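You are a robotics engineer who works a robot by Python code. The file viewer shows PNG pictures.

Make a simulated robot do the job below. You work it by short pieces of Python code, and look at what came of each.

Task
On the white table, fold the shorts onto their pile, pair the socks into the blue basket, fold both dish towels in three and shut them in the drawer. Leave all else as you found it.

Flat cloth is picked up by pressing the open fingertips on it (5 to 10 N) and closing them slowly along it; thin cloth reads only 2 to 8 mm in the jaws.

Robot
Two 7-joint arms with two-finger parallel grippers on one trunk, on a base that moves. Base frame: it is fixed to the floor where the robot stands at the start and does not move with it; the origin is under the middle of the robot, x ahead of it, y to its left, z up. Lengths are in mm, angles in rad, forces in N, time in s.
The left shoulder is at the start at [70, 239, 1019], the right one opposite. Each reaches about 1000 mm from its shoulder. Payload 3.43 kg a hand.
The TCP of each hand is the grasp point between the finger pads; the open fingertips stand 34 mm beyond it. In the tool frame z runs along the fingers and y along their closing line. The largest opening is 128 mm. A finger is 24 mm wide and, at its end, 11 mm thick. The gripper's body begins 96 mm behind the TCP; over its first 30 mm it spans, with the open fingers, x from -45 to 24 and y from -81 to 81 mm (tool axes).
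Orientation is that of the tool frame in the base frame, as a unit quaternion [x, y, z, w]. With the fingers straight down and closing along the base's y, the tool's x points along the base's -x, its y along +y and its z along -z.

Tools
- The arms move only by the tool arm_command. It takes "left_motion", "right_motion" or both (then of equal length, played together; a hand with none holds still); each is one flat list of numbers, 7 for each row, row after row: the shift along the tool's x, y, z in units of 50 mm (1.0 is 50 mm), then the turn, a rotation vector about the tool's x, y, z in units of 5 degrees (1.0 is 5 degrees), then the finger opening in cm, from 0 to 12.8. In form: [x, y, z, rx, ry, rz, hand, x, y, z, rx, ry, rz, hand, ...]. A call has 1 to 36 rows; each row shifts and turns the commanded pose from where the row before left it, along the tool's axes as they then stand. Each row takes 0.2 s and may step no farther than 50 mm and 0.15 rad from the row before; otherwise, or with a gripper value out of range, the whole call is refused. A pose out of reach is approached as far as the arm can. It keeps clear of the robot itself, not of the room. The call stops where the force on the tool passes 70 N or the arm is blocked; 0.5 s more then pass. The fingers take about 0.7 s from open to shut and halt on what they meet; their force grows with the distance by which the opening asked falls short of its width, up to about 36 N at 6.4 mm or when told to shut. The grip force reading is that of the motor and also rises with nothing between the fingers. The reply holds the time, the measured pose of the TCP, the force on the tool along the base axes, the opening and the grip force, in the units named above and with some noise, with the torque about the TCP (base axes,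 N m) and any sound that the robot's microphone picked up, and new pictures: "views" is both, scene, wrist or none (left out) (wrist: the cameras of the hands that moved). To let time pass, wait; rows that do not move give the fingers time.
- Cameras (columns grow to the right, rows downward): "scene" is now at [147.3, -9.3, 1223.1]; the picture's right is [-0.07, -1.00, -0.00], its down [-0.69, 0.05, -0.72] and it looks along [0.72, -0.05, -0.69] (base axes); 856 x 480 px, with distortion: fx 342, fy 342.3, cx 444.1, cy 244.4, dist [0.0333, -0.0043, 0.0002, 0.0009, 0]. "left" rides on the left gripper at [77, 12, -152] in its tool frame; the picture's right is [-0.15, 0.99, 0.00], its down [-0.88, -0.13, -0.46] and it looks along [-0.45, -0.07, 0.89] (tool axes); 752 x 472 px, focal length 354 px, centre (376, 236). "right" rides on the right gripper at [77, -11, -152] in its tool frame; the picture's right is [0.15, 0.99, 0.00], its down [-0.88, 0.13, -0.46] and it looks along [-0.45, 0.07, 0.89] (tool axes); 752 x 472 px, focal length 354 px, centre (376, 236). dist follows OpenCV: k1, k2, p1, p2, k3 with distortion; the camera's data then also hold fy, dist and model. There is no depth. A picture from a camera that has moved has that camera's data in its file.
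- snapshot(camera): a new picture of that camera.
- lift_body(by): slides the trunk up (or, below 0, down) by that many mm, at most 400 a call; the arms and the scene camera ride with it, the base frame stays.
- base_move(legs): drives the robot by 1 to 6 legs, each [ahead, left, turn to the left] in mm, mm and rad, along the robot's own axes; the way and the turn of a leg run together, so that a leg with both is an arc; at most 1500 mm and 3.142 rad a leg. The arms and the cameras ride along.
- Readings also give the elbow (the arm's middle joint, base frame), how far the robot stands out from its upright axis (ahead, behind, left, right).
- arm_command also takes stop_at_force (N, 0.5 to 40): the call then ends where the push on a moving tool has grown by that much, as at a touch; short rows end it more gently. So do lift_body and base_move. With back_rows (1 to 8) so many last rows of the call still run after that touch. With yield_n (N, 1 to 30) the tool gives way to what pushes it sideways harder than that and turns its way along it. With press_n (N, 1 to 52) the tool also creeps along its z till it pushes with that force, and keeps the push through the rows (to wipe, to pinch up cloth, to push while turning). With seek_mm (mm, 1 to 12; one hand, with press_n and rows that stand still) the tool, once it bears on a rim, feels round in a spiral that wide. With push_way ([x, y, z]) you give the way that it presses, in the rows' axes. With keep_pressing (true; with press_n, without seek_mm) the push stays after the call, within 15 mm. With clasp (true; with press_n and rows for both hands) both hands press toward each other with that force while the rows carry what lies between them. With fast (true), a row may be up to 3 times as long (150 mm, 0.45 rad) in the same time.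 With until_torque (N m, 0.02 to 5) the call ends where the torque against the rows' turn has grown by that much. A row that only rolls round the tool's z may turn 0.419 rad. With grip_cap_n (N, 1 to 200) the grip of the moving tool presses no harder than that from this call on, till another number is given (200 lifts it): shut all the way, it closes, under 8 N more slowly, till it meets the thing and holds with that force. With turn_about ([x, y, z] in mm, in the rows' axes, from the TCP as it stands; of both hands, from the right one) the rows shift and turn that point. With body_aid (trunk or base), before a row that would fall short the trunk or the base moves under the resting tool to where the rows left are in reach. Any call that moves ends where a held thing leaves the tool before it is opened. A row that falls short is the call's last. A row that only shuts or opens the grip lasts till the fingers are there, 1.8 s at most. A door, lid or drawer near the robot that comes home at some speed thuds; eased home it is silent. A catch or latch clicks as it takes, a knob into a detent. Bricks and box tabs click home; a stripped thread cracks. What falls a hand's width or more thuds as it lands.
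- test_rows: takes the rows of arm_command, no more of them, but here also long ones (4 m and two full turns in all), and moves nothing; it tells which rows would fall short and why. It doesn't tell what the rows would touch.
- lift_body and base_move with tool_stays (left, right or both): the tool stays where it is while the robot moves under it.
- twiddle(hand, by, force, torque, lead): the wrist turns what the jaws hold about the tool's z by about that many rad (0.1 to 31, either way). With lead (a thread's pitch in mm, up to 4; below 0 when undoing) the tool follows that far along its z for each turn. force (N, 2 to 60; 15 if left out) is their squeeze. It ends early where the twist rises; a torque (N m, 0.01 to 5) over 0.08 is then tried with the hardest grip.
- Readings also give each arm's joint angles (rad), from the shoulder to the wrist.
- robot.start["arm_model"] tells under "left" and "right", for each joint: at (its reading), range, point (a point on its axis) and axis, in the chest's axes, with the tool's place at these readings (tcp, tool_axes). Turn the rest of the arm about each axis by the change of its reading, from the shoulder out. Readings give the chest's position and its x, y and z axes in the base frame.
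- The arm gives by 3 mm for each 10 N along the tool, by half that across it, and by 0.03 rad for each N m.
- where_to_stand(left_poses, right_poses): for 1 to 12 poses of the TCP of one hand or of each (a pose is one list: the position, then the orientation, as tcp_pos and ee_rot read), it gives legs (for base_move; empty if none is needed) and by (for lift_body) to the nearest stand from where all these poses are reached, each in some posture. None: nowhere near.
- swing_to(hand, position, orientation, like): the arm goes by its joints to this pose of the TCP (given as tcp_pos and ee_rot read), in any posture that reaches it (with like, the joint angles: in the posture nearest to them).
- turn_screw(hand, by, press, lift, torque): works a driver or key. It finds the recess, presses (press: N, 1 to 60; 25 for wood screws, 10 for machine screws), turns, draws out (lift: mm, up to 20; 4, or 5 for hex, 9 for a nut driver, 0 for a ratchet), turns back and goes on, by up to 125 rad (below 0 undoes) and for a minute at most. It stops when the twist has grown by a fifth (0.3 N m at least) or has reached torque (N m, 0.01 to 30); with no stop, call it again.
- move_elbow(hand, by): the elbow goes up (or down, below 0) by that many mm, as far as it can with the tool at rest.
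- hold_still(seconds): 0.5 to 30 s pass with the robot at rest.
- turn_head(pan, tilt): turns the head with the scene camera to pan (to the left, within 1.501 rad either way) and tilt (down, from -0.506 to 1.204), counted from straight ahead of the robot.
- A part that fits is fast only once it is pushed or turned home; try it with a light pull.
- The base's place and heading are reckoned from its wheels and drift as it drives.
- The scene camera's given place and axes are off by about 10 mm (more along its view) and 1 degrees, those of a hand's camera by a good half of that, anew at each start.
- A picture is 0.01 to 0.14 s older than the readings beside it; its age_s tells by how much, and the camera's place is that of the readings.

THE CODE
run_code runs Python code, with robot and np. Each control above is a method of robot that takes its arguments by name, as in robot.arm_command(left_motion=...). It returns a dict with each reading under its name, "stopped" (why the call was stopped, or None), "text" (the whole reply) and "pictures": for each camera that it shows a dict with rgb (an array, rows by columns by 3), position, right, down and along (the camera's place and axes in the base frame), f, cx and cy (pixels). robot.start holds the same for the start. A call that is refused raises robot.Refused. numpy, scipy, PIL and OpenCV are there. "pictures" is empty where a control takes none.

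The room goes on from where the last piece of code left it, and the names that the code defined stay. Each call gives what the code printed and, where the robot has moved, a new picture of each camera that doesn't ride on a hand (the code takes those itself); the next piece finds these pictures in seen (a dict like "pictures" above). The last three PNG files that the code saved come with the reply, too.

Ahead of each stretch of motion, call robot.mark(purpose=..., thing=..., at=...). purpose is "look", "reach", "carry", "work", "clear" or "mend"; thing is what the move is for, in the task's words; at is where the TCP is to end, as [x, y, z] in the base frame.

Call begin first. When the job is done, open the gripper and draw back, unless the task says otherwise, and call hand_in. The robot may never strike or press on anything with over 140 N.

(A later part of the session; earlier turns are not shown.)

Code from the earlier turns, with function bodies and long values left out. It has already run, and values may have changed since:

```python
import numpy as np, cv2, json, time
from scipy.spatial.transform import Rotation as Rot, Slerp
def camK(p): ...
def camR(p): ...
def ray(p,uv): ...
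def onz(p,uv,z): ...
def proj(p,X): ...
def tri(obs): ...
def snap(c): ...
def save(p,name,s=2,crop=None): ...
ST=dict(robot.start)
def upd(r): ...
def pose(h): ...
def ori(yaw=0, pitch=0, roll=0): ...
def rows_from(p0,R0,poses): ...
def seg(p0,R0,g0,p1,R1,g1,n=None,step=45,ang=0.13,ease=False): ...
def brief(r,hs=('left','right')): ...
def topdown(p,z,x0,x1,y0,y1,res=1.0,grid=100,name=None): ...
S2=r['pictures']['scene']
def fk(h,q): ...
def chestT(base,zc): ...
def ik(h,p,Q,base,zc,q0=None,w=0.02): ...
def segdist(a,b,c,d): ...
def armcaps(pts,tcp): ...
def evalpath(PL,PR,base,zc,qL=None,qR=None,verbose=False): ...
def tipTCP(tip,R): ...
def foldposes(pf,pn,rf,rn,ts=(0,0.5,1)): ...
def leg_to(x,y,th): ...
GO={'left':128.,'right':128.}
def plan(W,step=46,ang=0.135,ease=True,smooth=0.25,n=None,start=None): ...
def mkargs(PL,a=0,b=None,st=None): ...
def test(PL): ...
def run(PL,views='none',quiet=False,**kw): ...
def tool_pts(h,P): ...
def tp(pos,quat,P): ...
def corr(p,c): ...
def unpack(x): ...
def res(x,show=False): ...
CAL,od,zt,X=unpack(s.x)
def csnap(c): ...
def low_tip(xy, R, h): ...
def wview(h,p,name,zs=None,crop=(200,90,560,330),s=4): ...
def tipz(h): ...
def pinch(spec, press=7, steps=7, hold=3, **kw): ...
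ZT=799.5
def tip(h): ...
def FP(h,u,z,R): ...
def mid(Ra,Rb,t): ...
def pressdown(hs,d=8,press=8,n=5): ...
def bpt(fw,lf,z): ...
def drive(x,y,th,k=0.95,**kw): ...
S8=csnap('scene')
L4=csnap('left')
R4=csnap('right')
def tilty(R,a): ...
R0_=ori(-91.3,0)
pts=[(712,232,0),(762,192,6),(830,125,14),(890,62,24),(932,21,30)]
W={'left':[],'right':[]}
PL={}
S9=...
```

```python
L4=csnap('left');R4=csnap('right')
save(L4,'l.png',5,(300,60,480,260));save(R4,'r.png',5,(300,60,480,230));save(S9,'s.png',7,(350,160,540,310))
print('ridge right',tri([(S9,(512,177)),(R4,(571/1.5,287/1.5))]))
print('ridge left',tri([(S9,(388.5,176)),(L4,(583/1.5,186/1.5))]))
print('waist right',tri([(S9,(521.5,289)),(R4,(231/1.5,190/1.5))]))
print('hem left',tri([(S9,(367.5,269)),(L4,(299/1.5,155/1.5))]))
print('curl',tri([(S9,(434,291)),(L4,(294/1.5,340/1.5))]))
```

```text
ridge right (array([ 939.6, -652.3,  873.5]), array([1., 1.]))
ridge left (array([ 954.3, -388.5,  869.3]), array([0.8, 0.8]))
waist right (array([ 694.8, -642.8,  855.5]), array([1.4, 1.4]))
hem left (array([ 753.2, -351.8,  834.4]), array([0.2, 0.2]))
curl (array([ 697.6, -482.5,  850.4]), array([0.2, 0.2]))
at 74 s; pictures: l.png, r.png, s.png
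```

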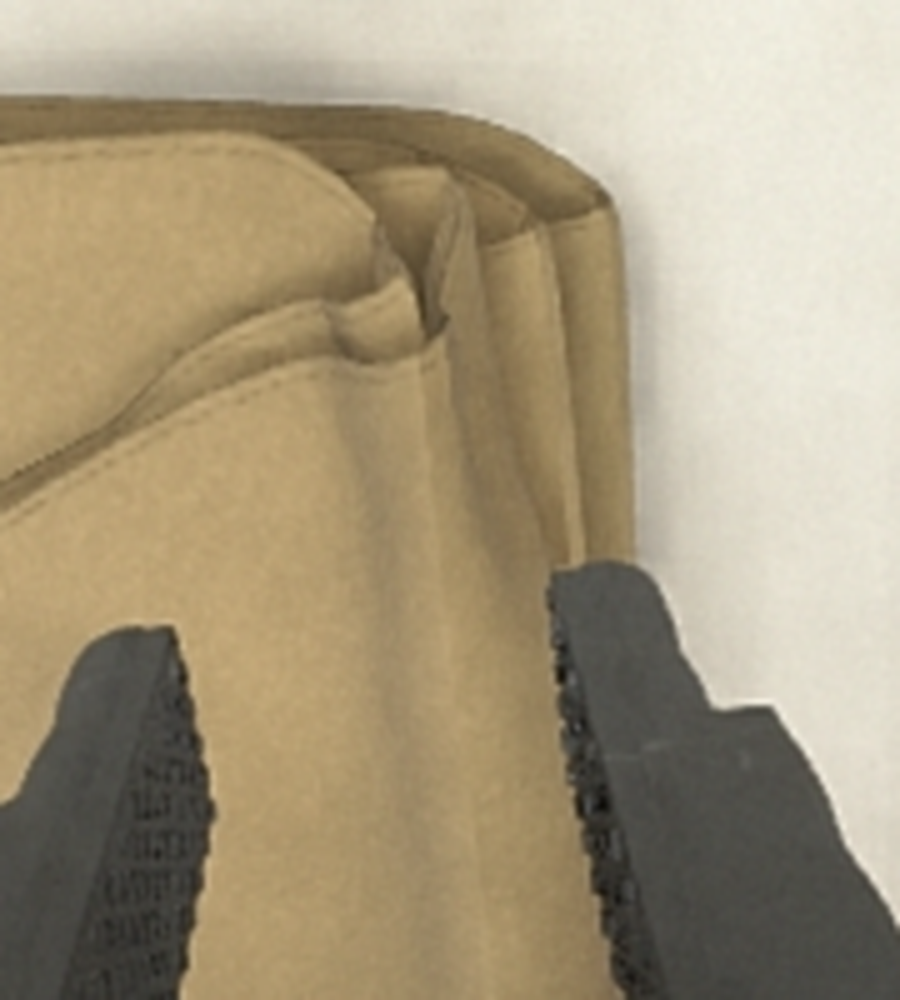

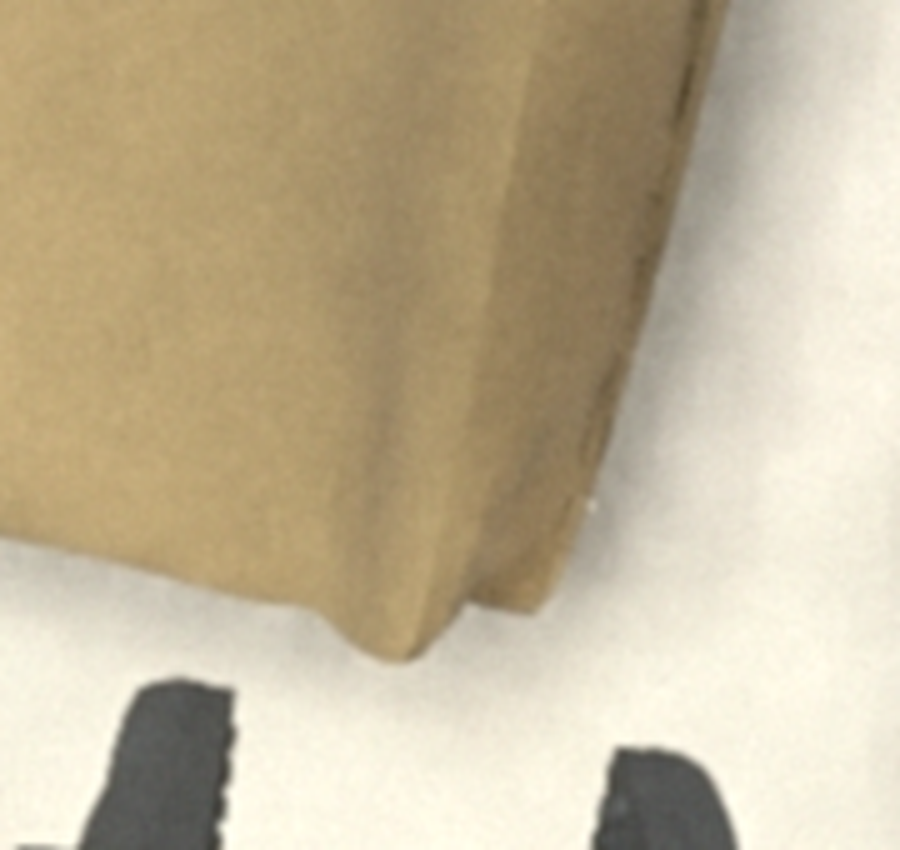

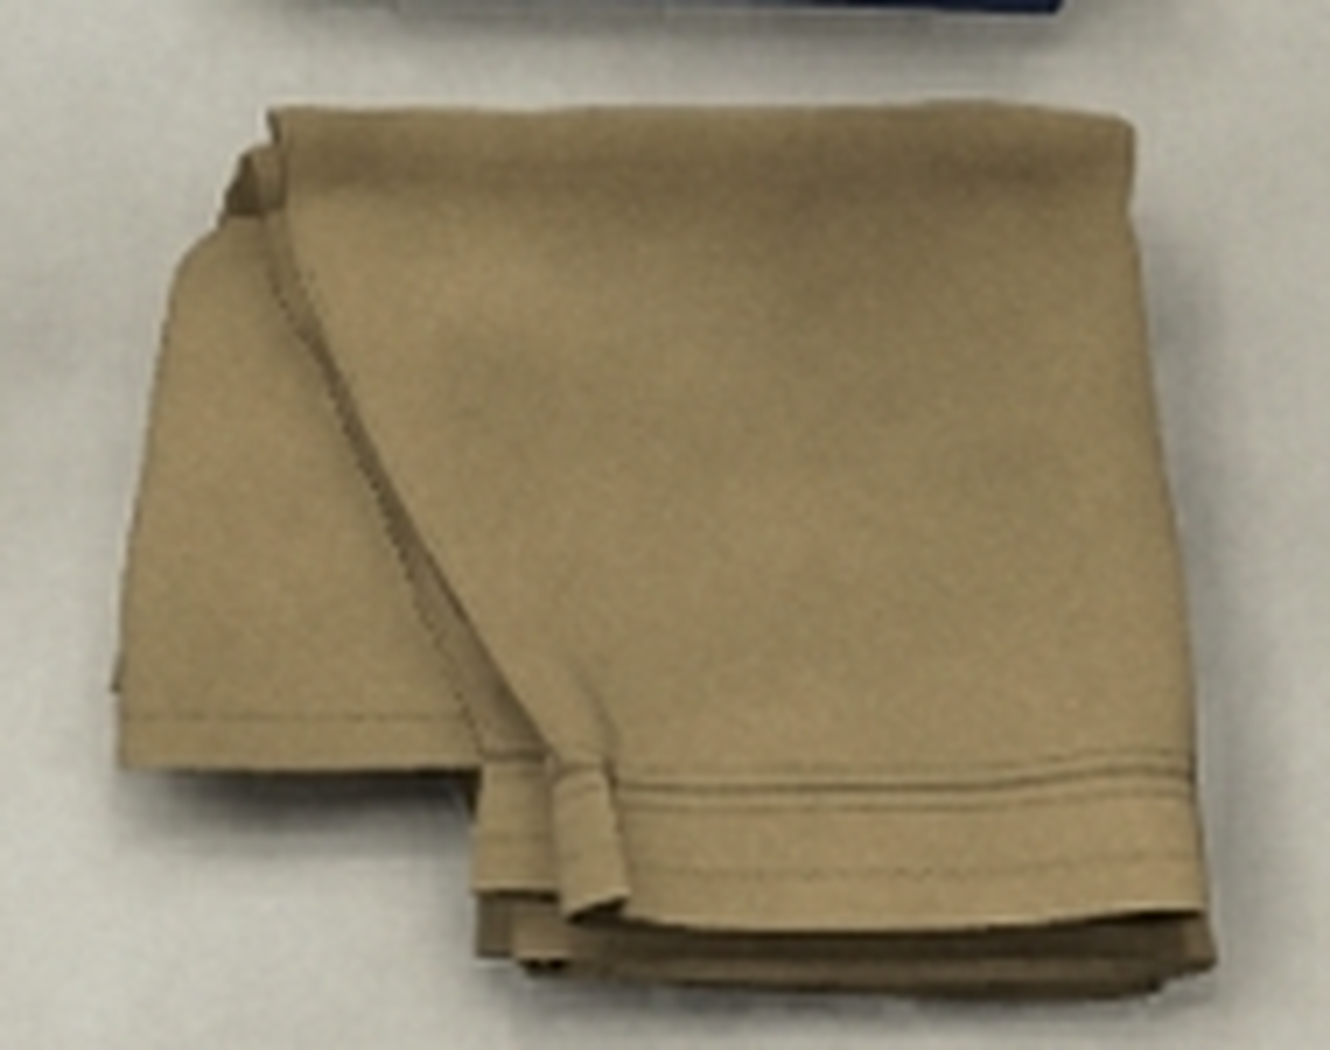

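```python
robot.mark(purpose='work',thing='shorts',at=[962,-425,876])
Rv=ori(-91.3,0)
W={}
for h,x,y in (('left',952,-425),('right',942,-612)):
    W[h]=[(tipTCP([x-7,y,890],Rv),Rv,4),(tipTCP([x-2,y,868],Rv),Rv,4),(tipTCP([x+8,y,842],Rv),Rv,4)]
PL={}
for h in W:
    L=seg(*pose(h),GO[h],*W[h][0],n=3);L+=seg(*W[h][0],*W[h][1],n=1);L+=seg(*W[h][1],*W[h][2],n=2);L+=[L[-1]]
    PL[h]=L
if test(PL):
    r=run(PL)
    robot.mark(purpose='clear',thing='shorts',at=[930,-400,1000])
    W={'left':[(pose('left')[0]+[0,0,45],Rv,4),([915,-375,1000],Rv,50)],'right':[(pose('right')[0]+[0,0,45],Rv,4),([905,-660,1000],Rv,50)]}
    r=run(plan(W))
    L4=csnap('left');R4=csnap('right');S9=csnap('scene')
    save(L4,'l.png',1.5);save(R4,'r.png',1.5);save(S9,'s.png',7,(350,160,540,310))
```

```text
test(7 rows): every row is in reach
t 75.8 stopped: None
  left [959.3, -425.1, 876.0] zdir [-0. -0. -1.] ydir [ 1.   -0.02 -0.  ] F [0.5, 0.2, 0.4] open 3.7 gf 0.1 elb [814.0, -123.0, 1177.0]
  right [949.3, -611.5, 877.8] zdir [-0.01  0.   -1.  ] ydir [ 1.   -0.02 -0.01] F [-0.4, 1.8, 3.5] open 3.7 gf 0.0 elb [799.0, -906.0, 1198.0]
t 77.9 stopped: None
  left [915.6, -375.5, 1000.4] zdir [-0.  0. -1.] ydir [ 1.   -0.02 -0.  ] F [-0.2, 0.5, -0.5] open 50.0 gf 0.1 elb [795.0, -58.0, 1249.0]
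  right [903.6, -660.8, 998.4] zdir [ 0.01 -0.   -1.  ] ydir [ 1.   -0.03  0.01] F [0.5, 0.4, -0.7] open 50.3 gf 0.0 elb [771.0, -972.0, 1271.0]
at 78 s; pictures: scene, l.png, r.png, s.png
```

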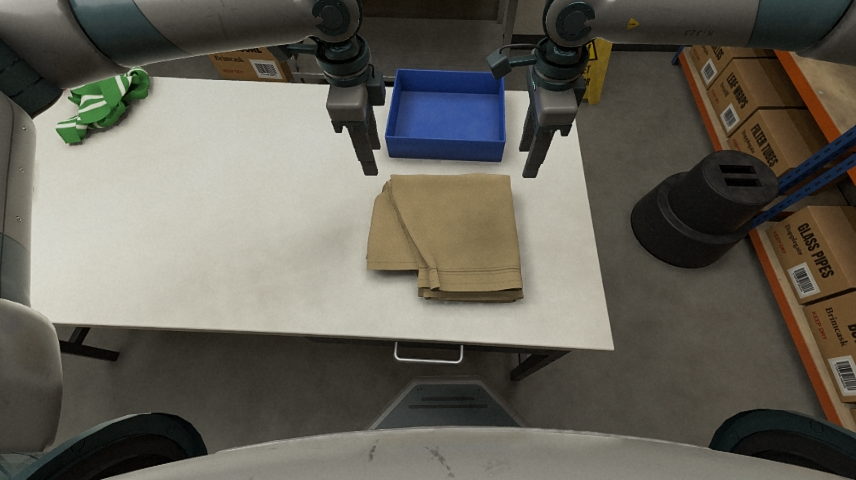

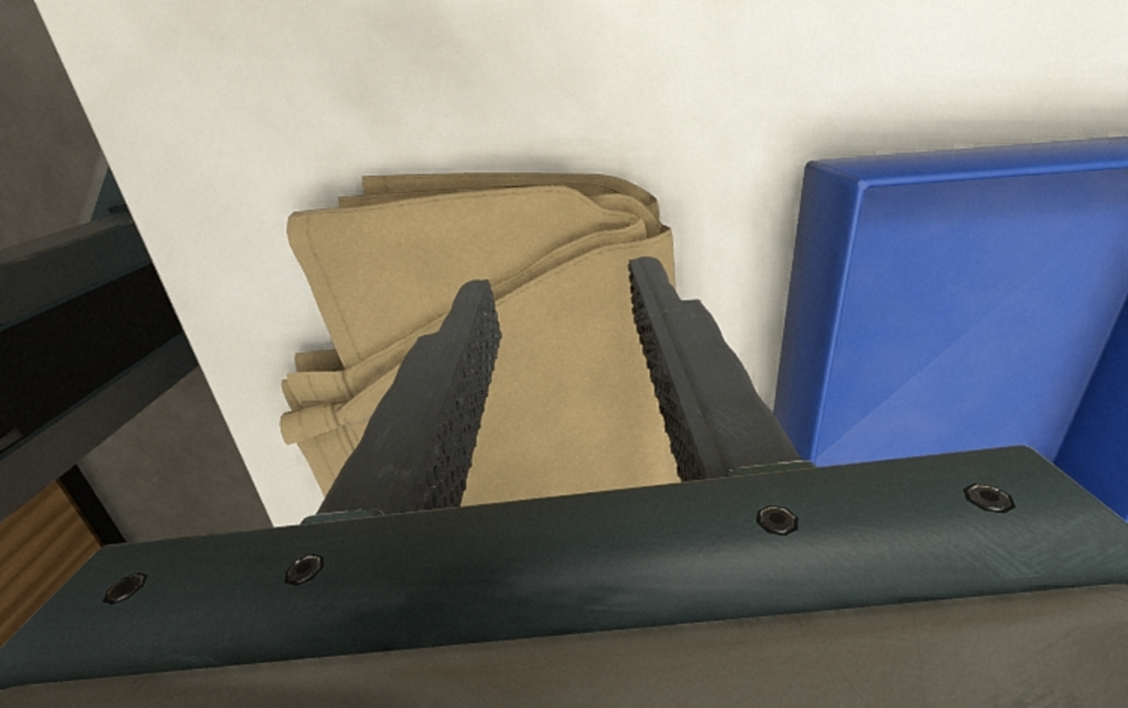

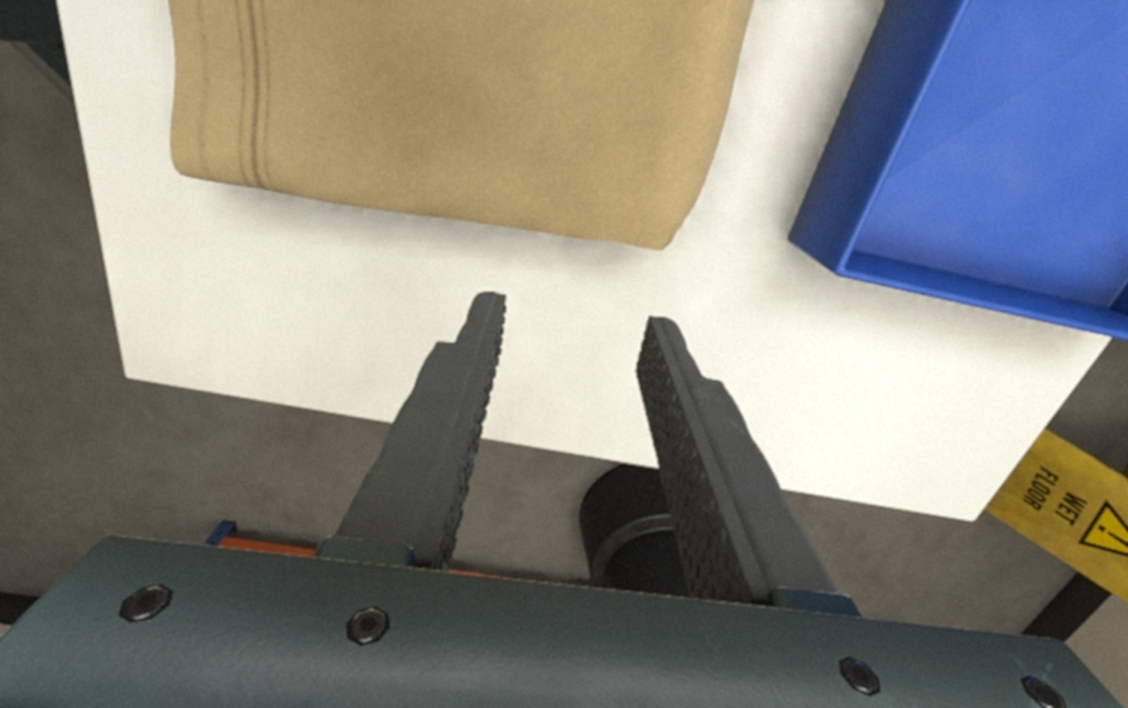

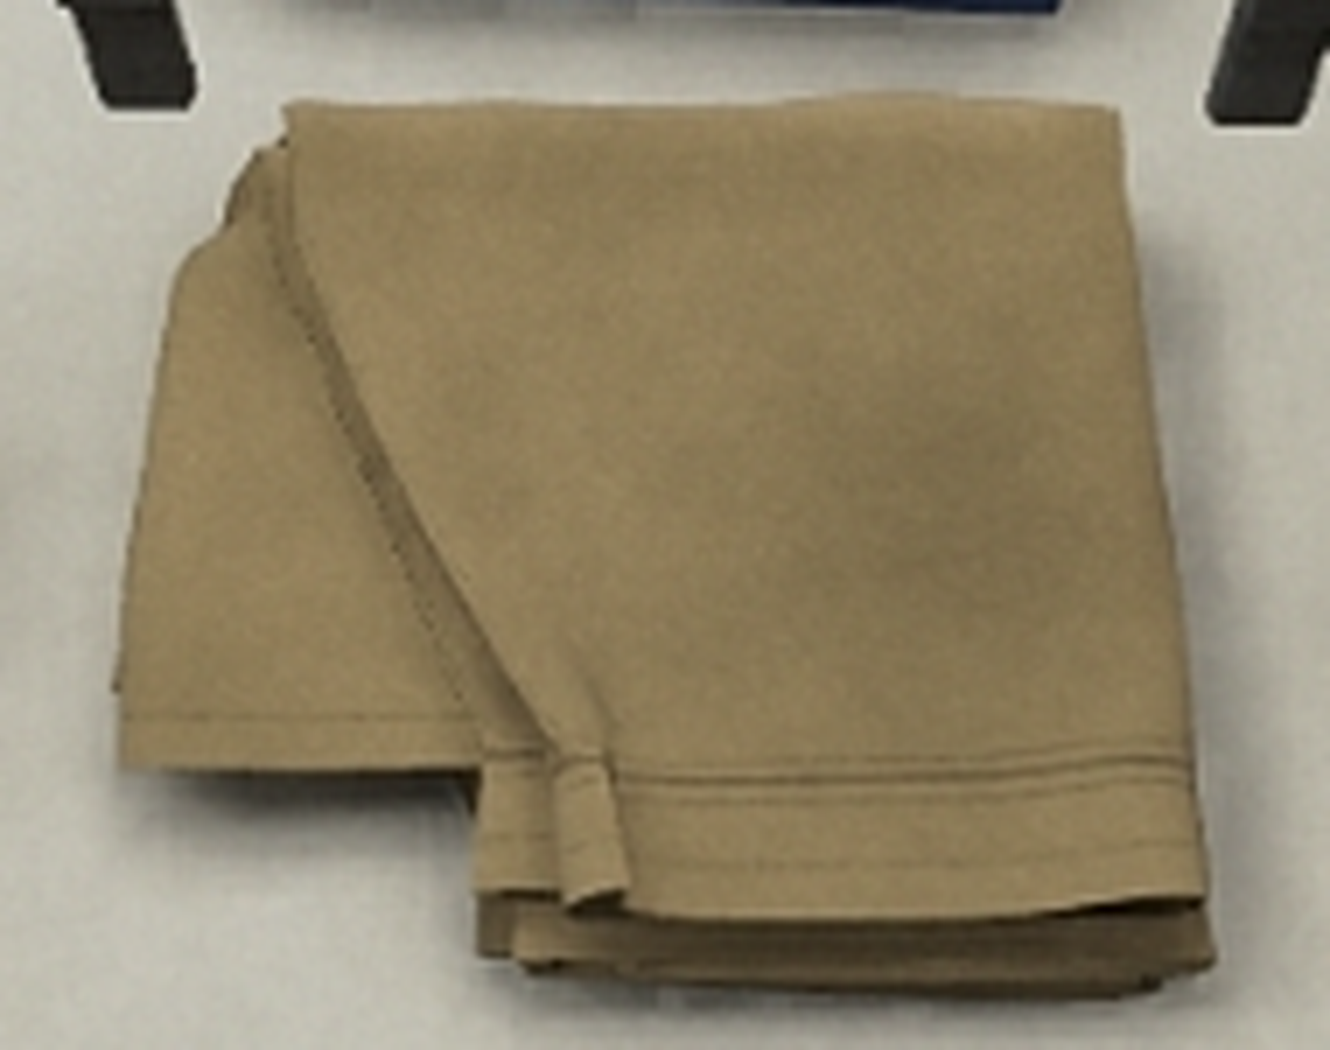

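```python
S2c=corr(S2,CAL['scene'])
print('locker',onz(S2c,np.array([(70,476),(0,455),(190,280)])/2,0).round())
robot.mark(purpose='reach',thing='socks',at=[1090,740,836])
r=drive(470,600,-0.065,k=0.975)
S10=csnap('scene');save(S10,'s.png')
topdown(S10,803,660,1450,250,950,0.6,grid=50,name='td.png');
```

```text
locker [[ 951. 1932.    0.]
 [1010. 2121.    0.]
 [1572. 1941.    0.]]
t 83.6 stopped: None
  left [1065.5, 655.2, 1000.5] zdir [-0.  0. -1.] ydir [ 0.99 -0.11 -0.  ] F [0.2, 1.2, -0.1] open 50.0 gf 0.2 elb [974.0, 983.0, 1248.0]
  right [1027.8, 372.3, 999.0] zdir [ 0.01 -0.   -1.  ] ydir [ 0.99 -0.12  0.01] F [-0.1, 0.2, 0.2] open 50.3 gf 0.1 elb [867.0, 75.0, 1271.0]
[483.4, 584.1, -0.11] [489.7, 580.9, 1267.7]
at 84 s; pictures: scene, s.png, td.png
```

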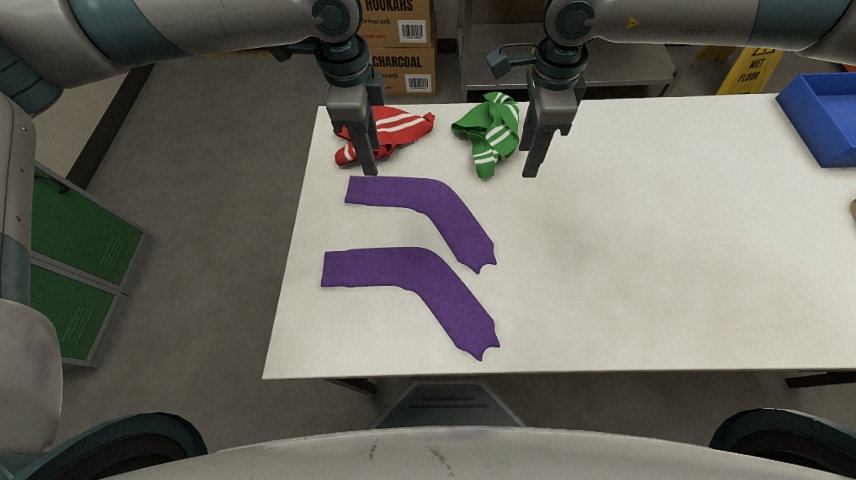

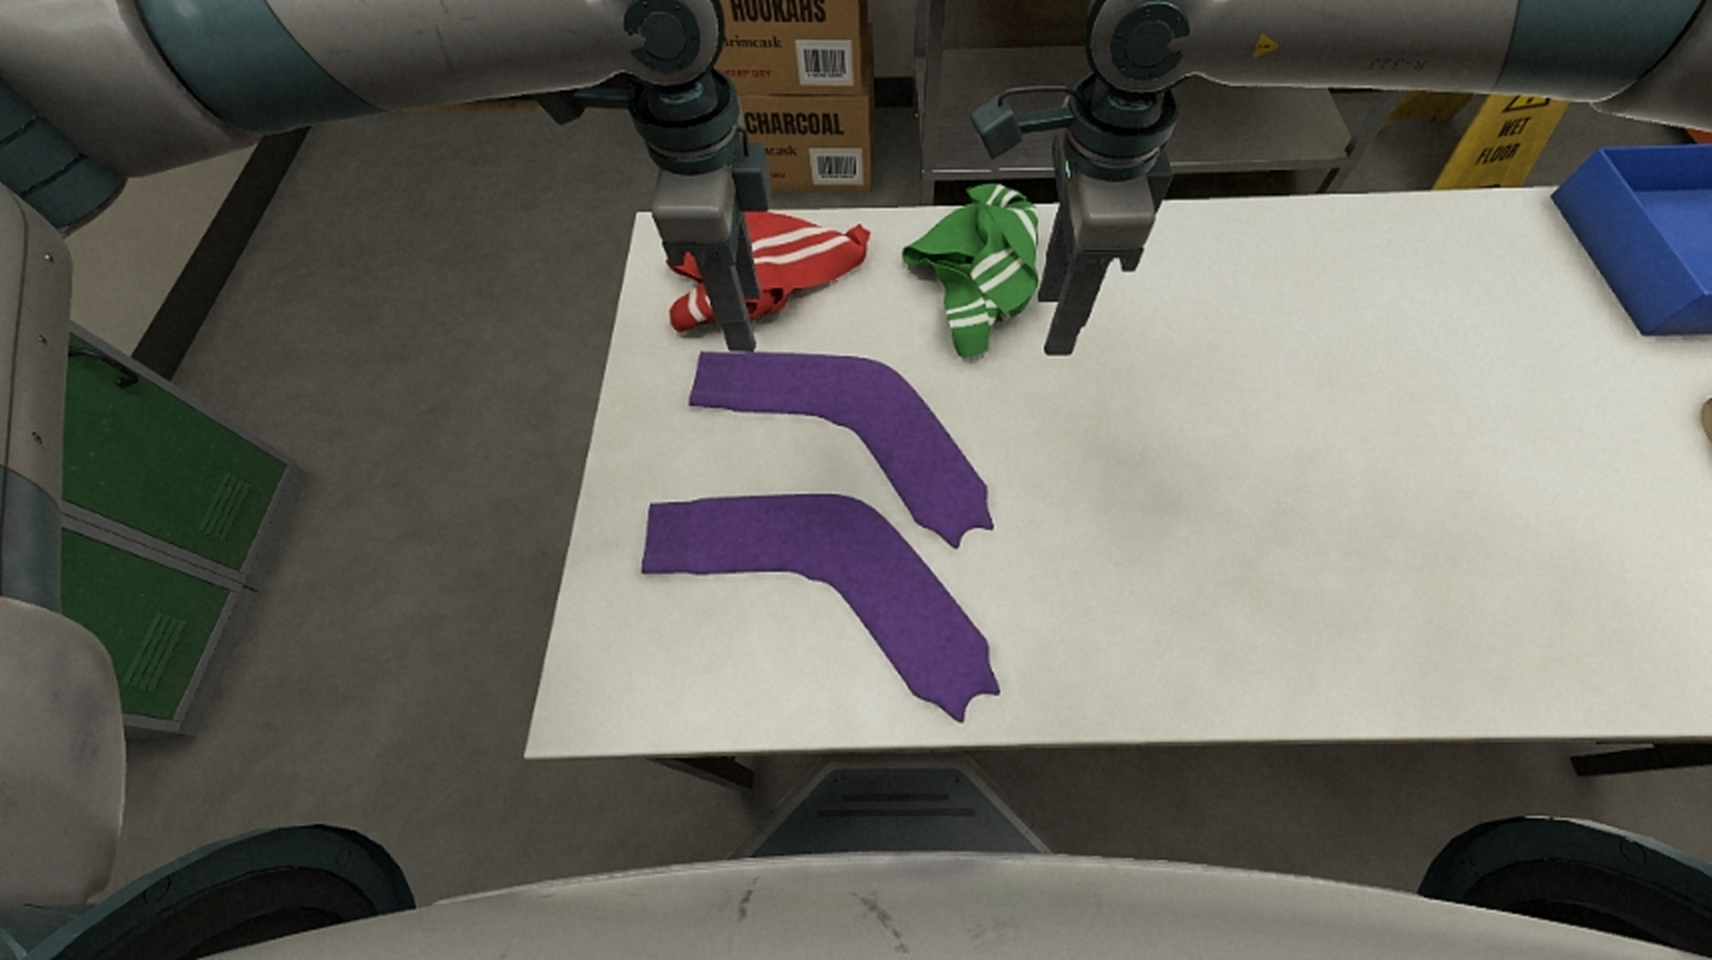

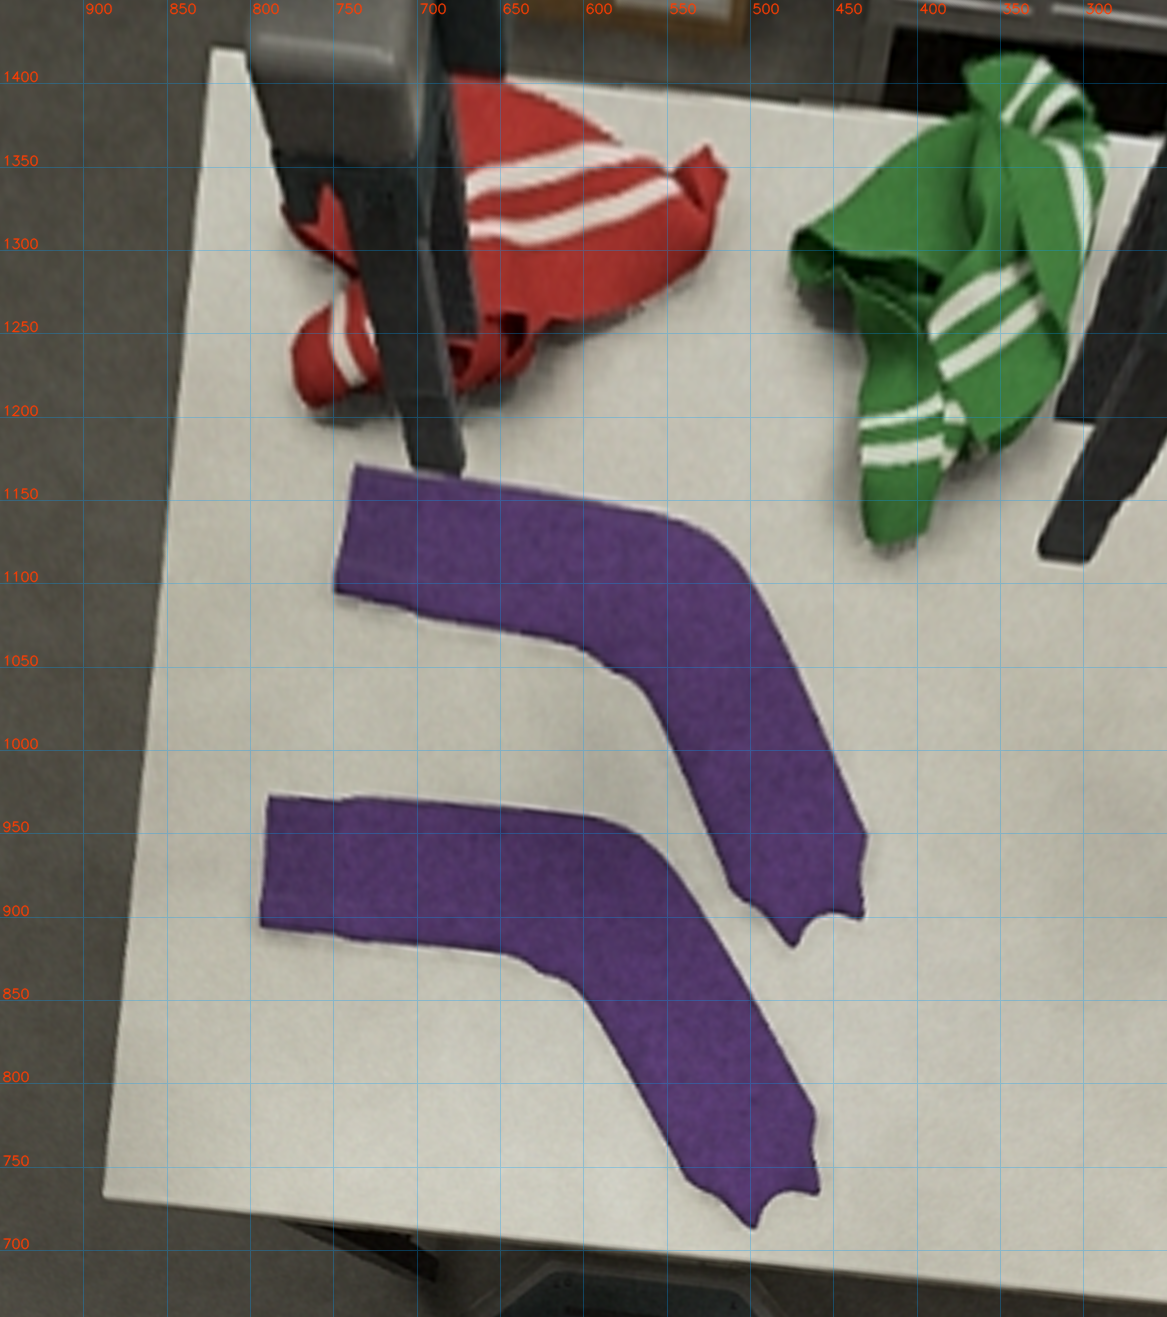

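```python
RL=ori(-99.6,0);RR=ori(-68,0)
gl=np.array([1128.8,722]);gr=np.array([927,469])
W={'left':[(low_tip(gl+[-10,-8],RL,70),RL,42),(low_tip(gl,RL,12),RL,42)],'right':[(low_tip(gr+[15,-12],RR,70),RR,42),(low_tip(gr,RR,12),RR,42)]}
PL=plan(W,step=40)
if test(PL):
    r=run(PL)
    r=pressdown(['left','right'],d=8,press=7)
    wview('left',csnap('left'),'l.png',s=3);wview('right',csnap('right'),'r.png',s=3)
```

```text
test(7 rows): every row is in reach
t 85.5 stopped: None
  left [1129.0, 723.4, 845.3] zdir [ 0. -0. -1.] ydir [ 0.99 -0.16  0.  ] F [-0.4, 0.5, -0.4] open 42.9 gf 0.0 elb [953.0, 1003.0, 1171.0]
  right [927.0, 470.0, 845.7] zdir [ 0.  0. -1.] ydir [0.93 0.37 0.  ] F [0.2, 0.4, -0.1] open 43.3 gf 0.1 elb [897.0, 143.0, 1169.0]
t 86.7 stopped: None
  left [1129.2, 723.3, 835.7] zdir [ 0. -0. -1.] ydir [ 0.99 -0.16  0.  ] F [-1.1, 0.8, 10.8] open 40.3 gf 0.8 elb [953.0, 1000.0, 1165.0]
  right [927.4, 470.2, 836.1] zdir [ 0.01  0.   -1.  ] ydir [0.93 0.37 0.01] F [-0.6, 0.2, 10.9] open 40.3 gf 0.5 elb [896.0, 144.0, 1162.0]
[np.float64(801.7), np.float64(802.1)]
at 87 s; pictures: scene, l.png, r.png
```

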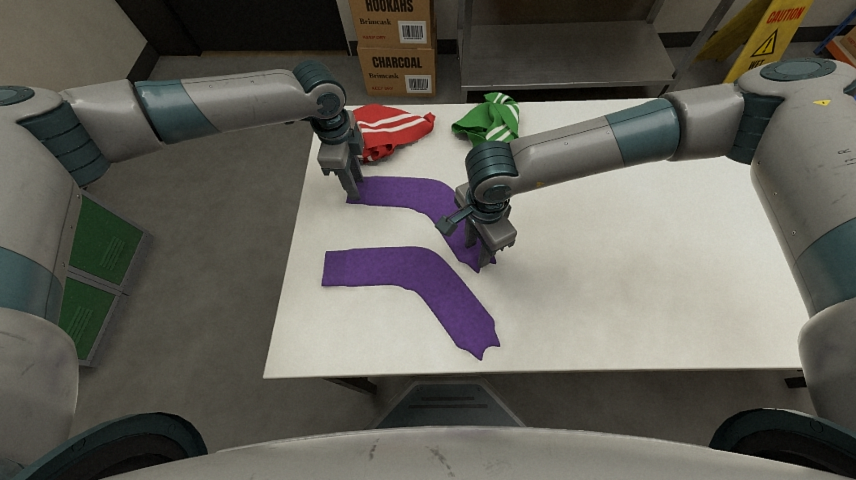

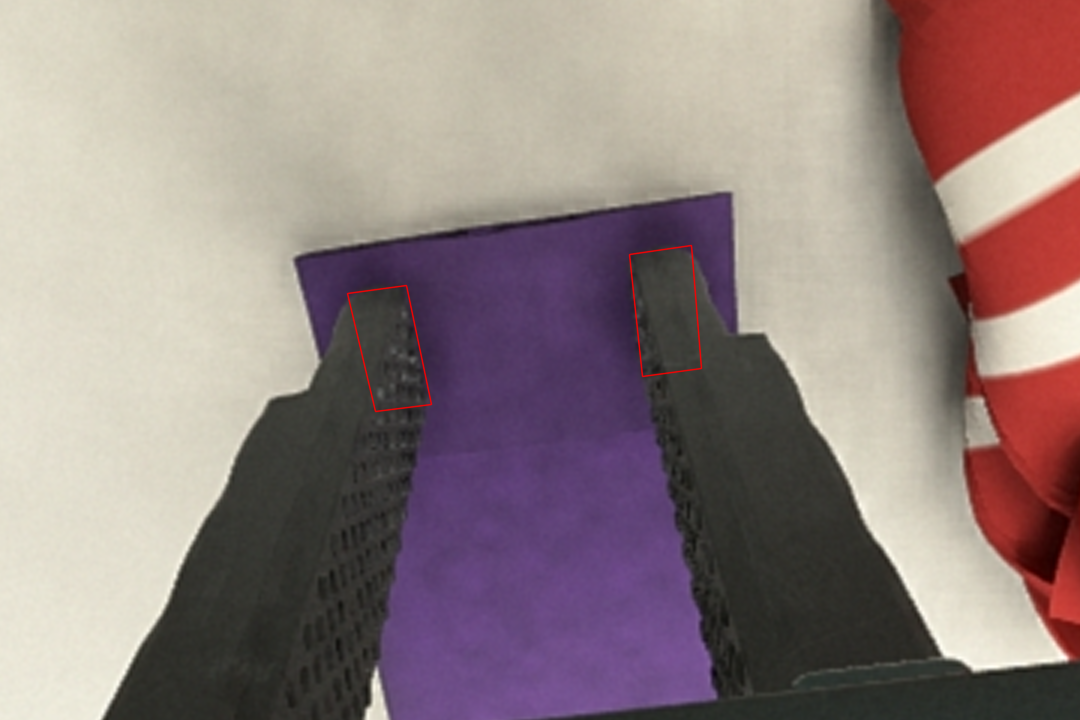

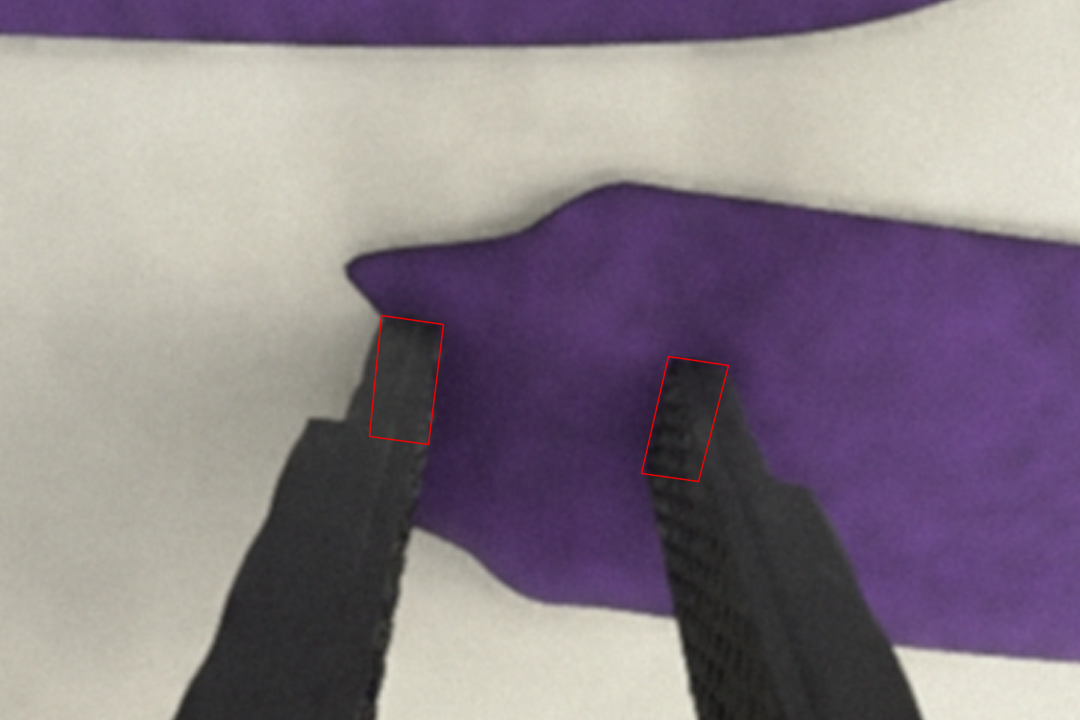

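```python
r=pinch({'left':0,'right':1},press=7,steps=5,hold=2)
a=np.radians(5.8);M=np.array([[np.cos(a),-np.sin(a)],[np.sin(a),np.cos(a)]])
mp=lambda q:M@(np.array(q[:2])-[1132.5,743.5])+[933,791.5]
n2=np.array([0.856,-0.517])
robot.mark(purpose='carry',thing='socks',at=[*mp(tip('left')),845])
W={};TG={}
for h,R in (('left',RL),('right',RR)):
    t=tip(h)[:2];T=mp(t);TG[h]=T;R2=Rot.from_euler('z',5.8,degrees=True)*R
    top=T+n2*112
    W[h]=[(tipTCP([*(t+(top-t)*0.08),ZT+55],R),R,0),(tipTCP([*(t+(top-t)*0.45),ZT+140],R2),R2,0),(tipTCP([*top,ZT+135],R2),R2,0)]
PL=plan(W,step=32,smooth=0.15)
if ST['left_opening']>1.5 and ST['right_opening']>1.5 and test(PL):
    r=run(PL)
    save(csnap('left'),'l.png',1.5);save(csnap('right'),'r.png',1.5)
```

```text
t 88.3 stopped: None
  left [1129.5, 723.2, 836.0] zdir [ 0. -0. -1.] ydir [ 0.99 -0.17  0.  ] F [-0.8, 0.1, 7.7] open 4.1 gf 35.9 elb [953.0, 1000.0, 1165.0]
  right [943.3, 476.4, 836.4] zdir [ 0.  0. -1.] ydir [0.93 0.37 0.  ] F [-1.7, -0.2, 6.6] open 3.7 gf 11.0 elb [900.0, 152.0, 1164.0]
test(8 rows): every row is in reach
t 90.6 stopped: None
  left [1028.1, 713.0, 964.6] zdir [-0. -0. -1.] ydir [ 1.   -0.07 -0.  ] F [0.7, 0.4, -0.4] open 4.1 gf 35.9 elb [942.0, 1041.0, 1224.0]
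  right [869.1, 449.7, 966.5] zdir [ 0. -0. -1.] ydir [0.89 0.46 0.  ] F [0.4, 0.6, -0.2] open 3.7 gf 11.4 elb [895.0, 116.0, 1245.0]
at 91 s; pictures: scene, l.png, r.png
```

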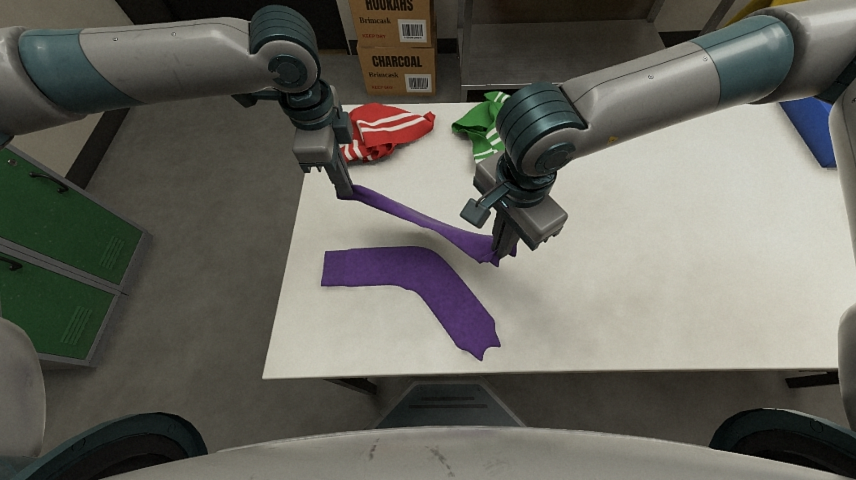

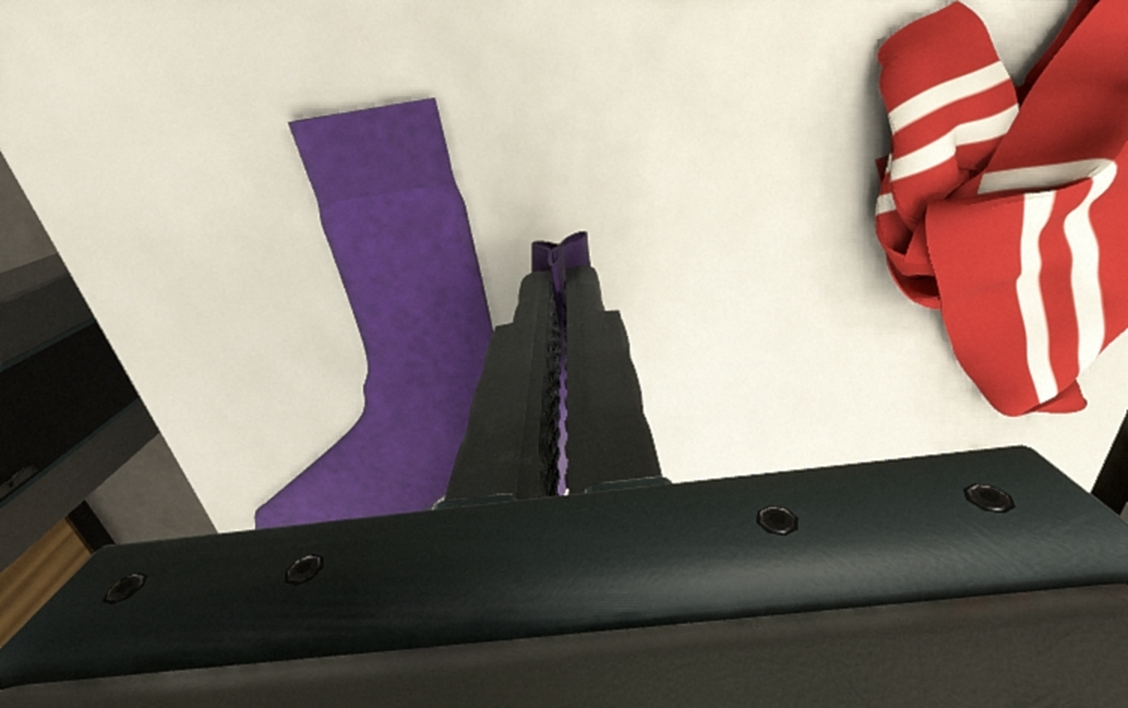

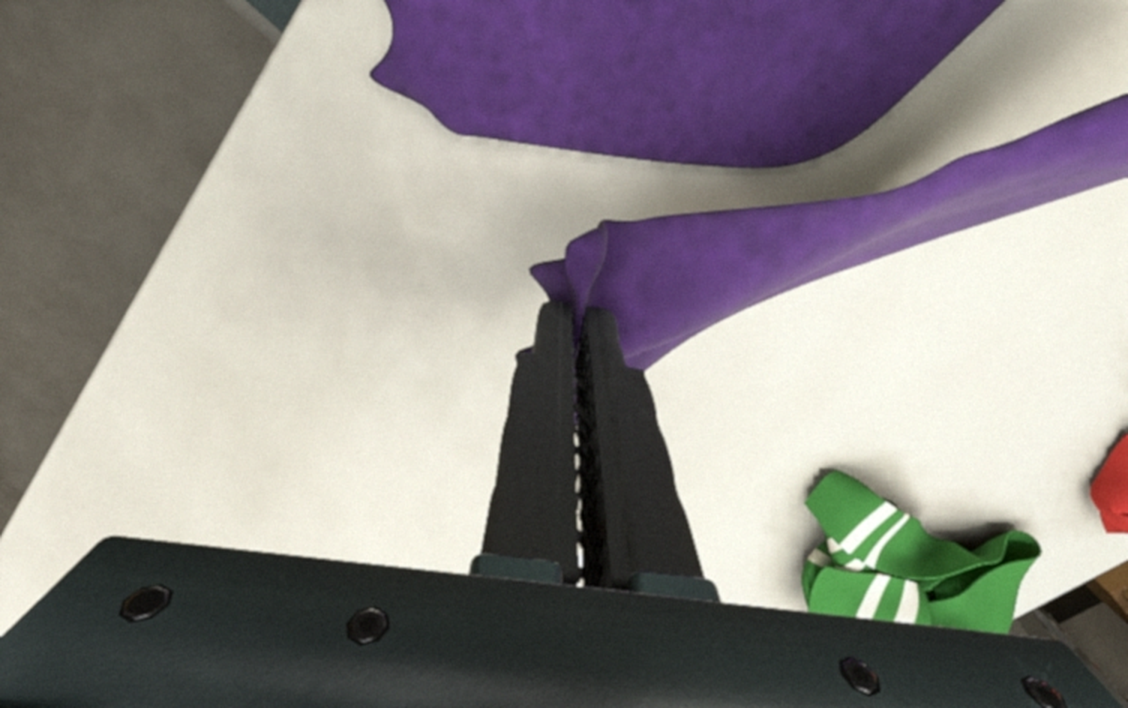

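```python
W={}
for h in ('left','right'):
    R2=pose(h)[1]
    W[h]=[(tipTCP([*(TG[h]+n2*o),ZT+z],R2),R2,0) for o,z in ((62,112),(35,88),(12,52),(0,13))]
PL=plan(W,step=24,smooth=0.12)
if test(PL):
    r=run(PL)
    save(csnap('left'),'l.png',1.5);save(csnap('right'),'r.png',1.5)
    S10=csnap('scene');topdown(S10,805,660,1100,380,880,0.5,grid=50,name='td.png')
```

```text
test(9 rows): every row is in reach
t 93.9 stopped: None
  left [932.1, 770.3, 846.8] zdir [-0. -0. -1.] ydir [ 1.   -0.07 -0.  ] F [-0.1, 0.9, 0.2] open 4.1 gf 35.9 elb [885.0, 1096.0, 1162.0]
  right [770.5, 505.3, 846.6] zdir [ 0. -0. -1.] ydir [0.88 0.47 0.  ] F [-0.1, 0.8, 0.5] open 3.7 gf 10.6 elb [906.0, 200.0, 1121.0]
at 94 s; pictures: scene, l.png, r.png, td.png
```

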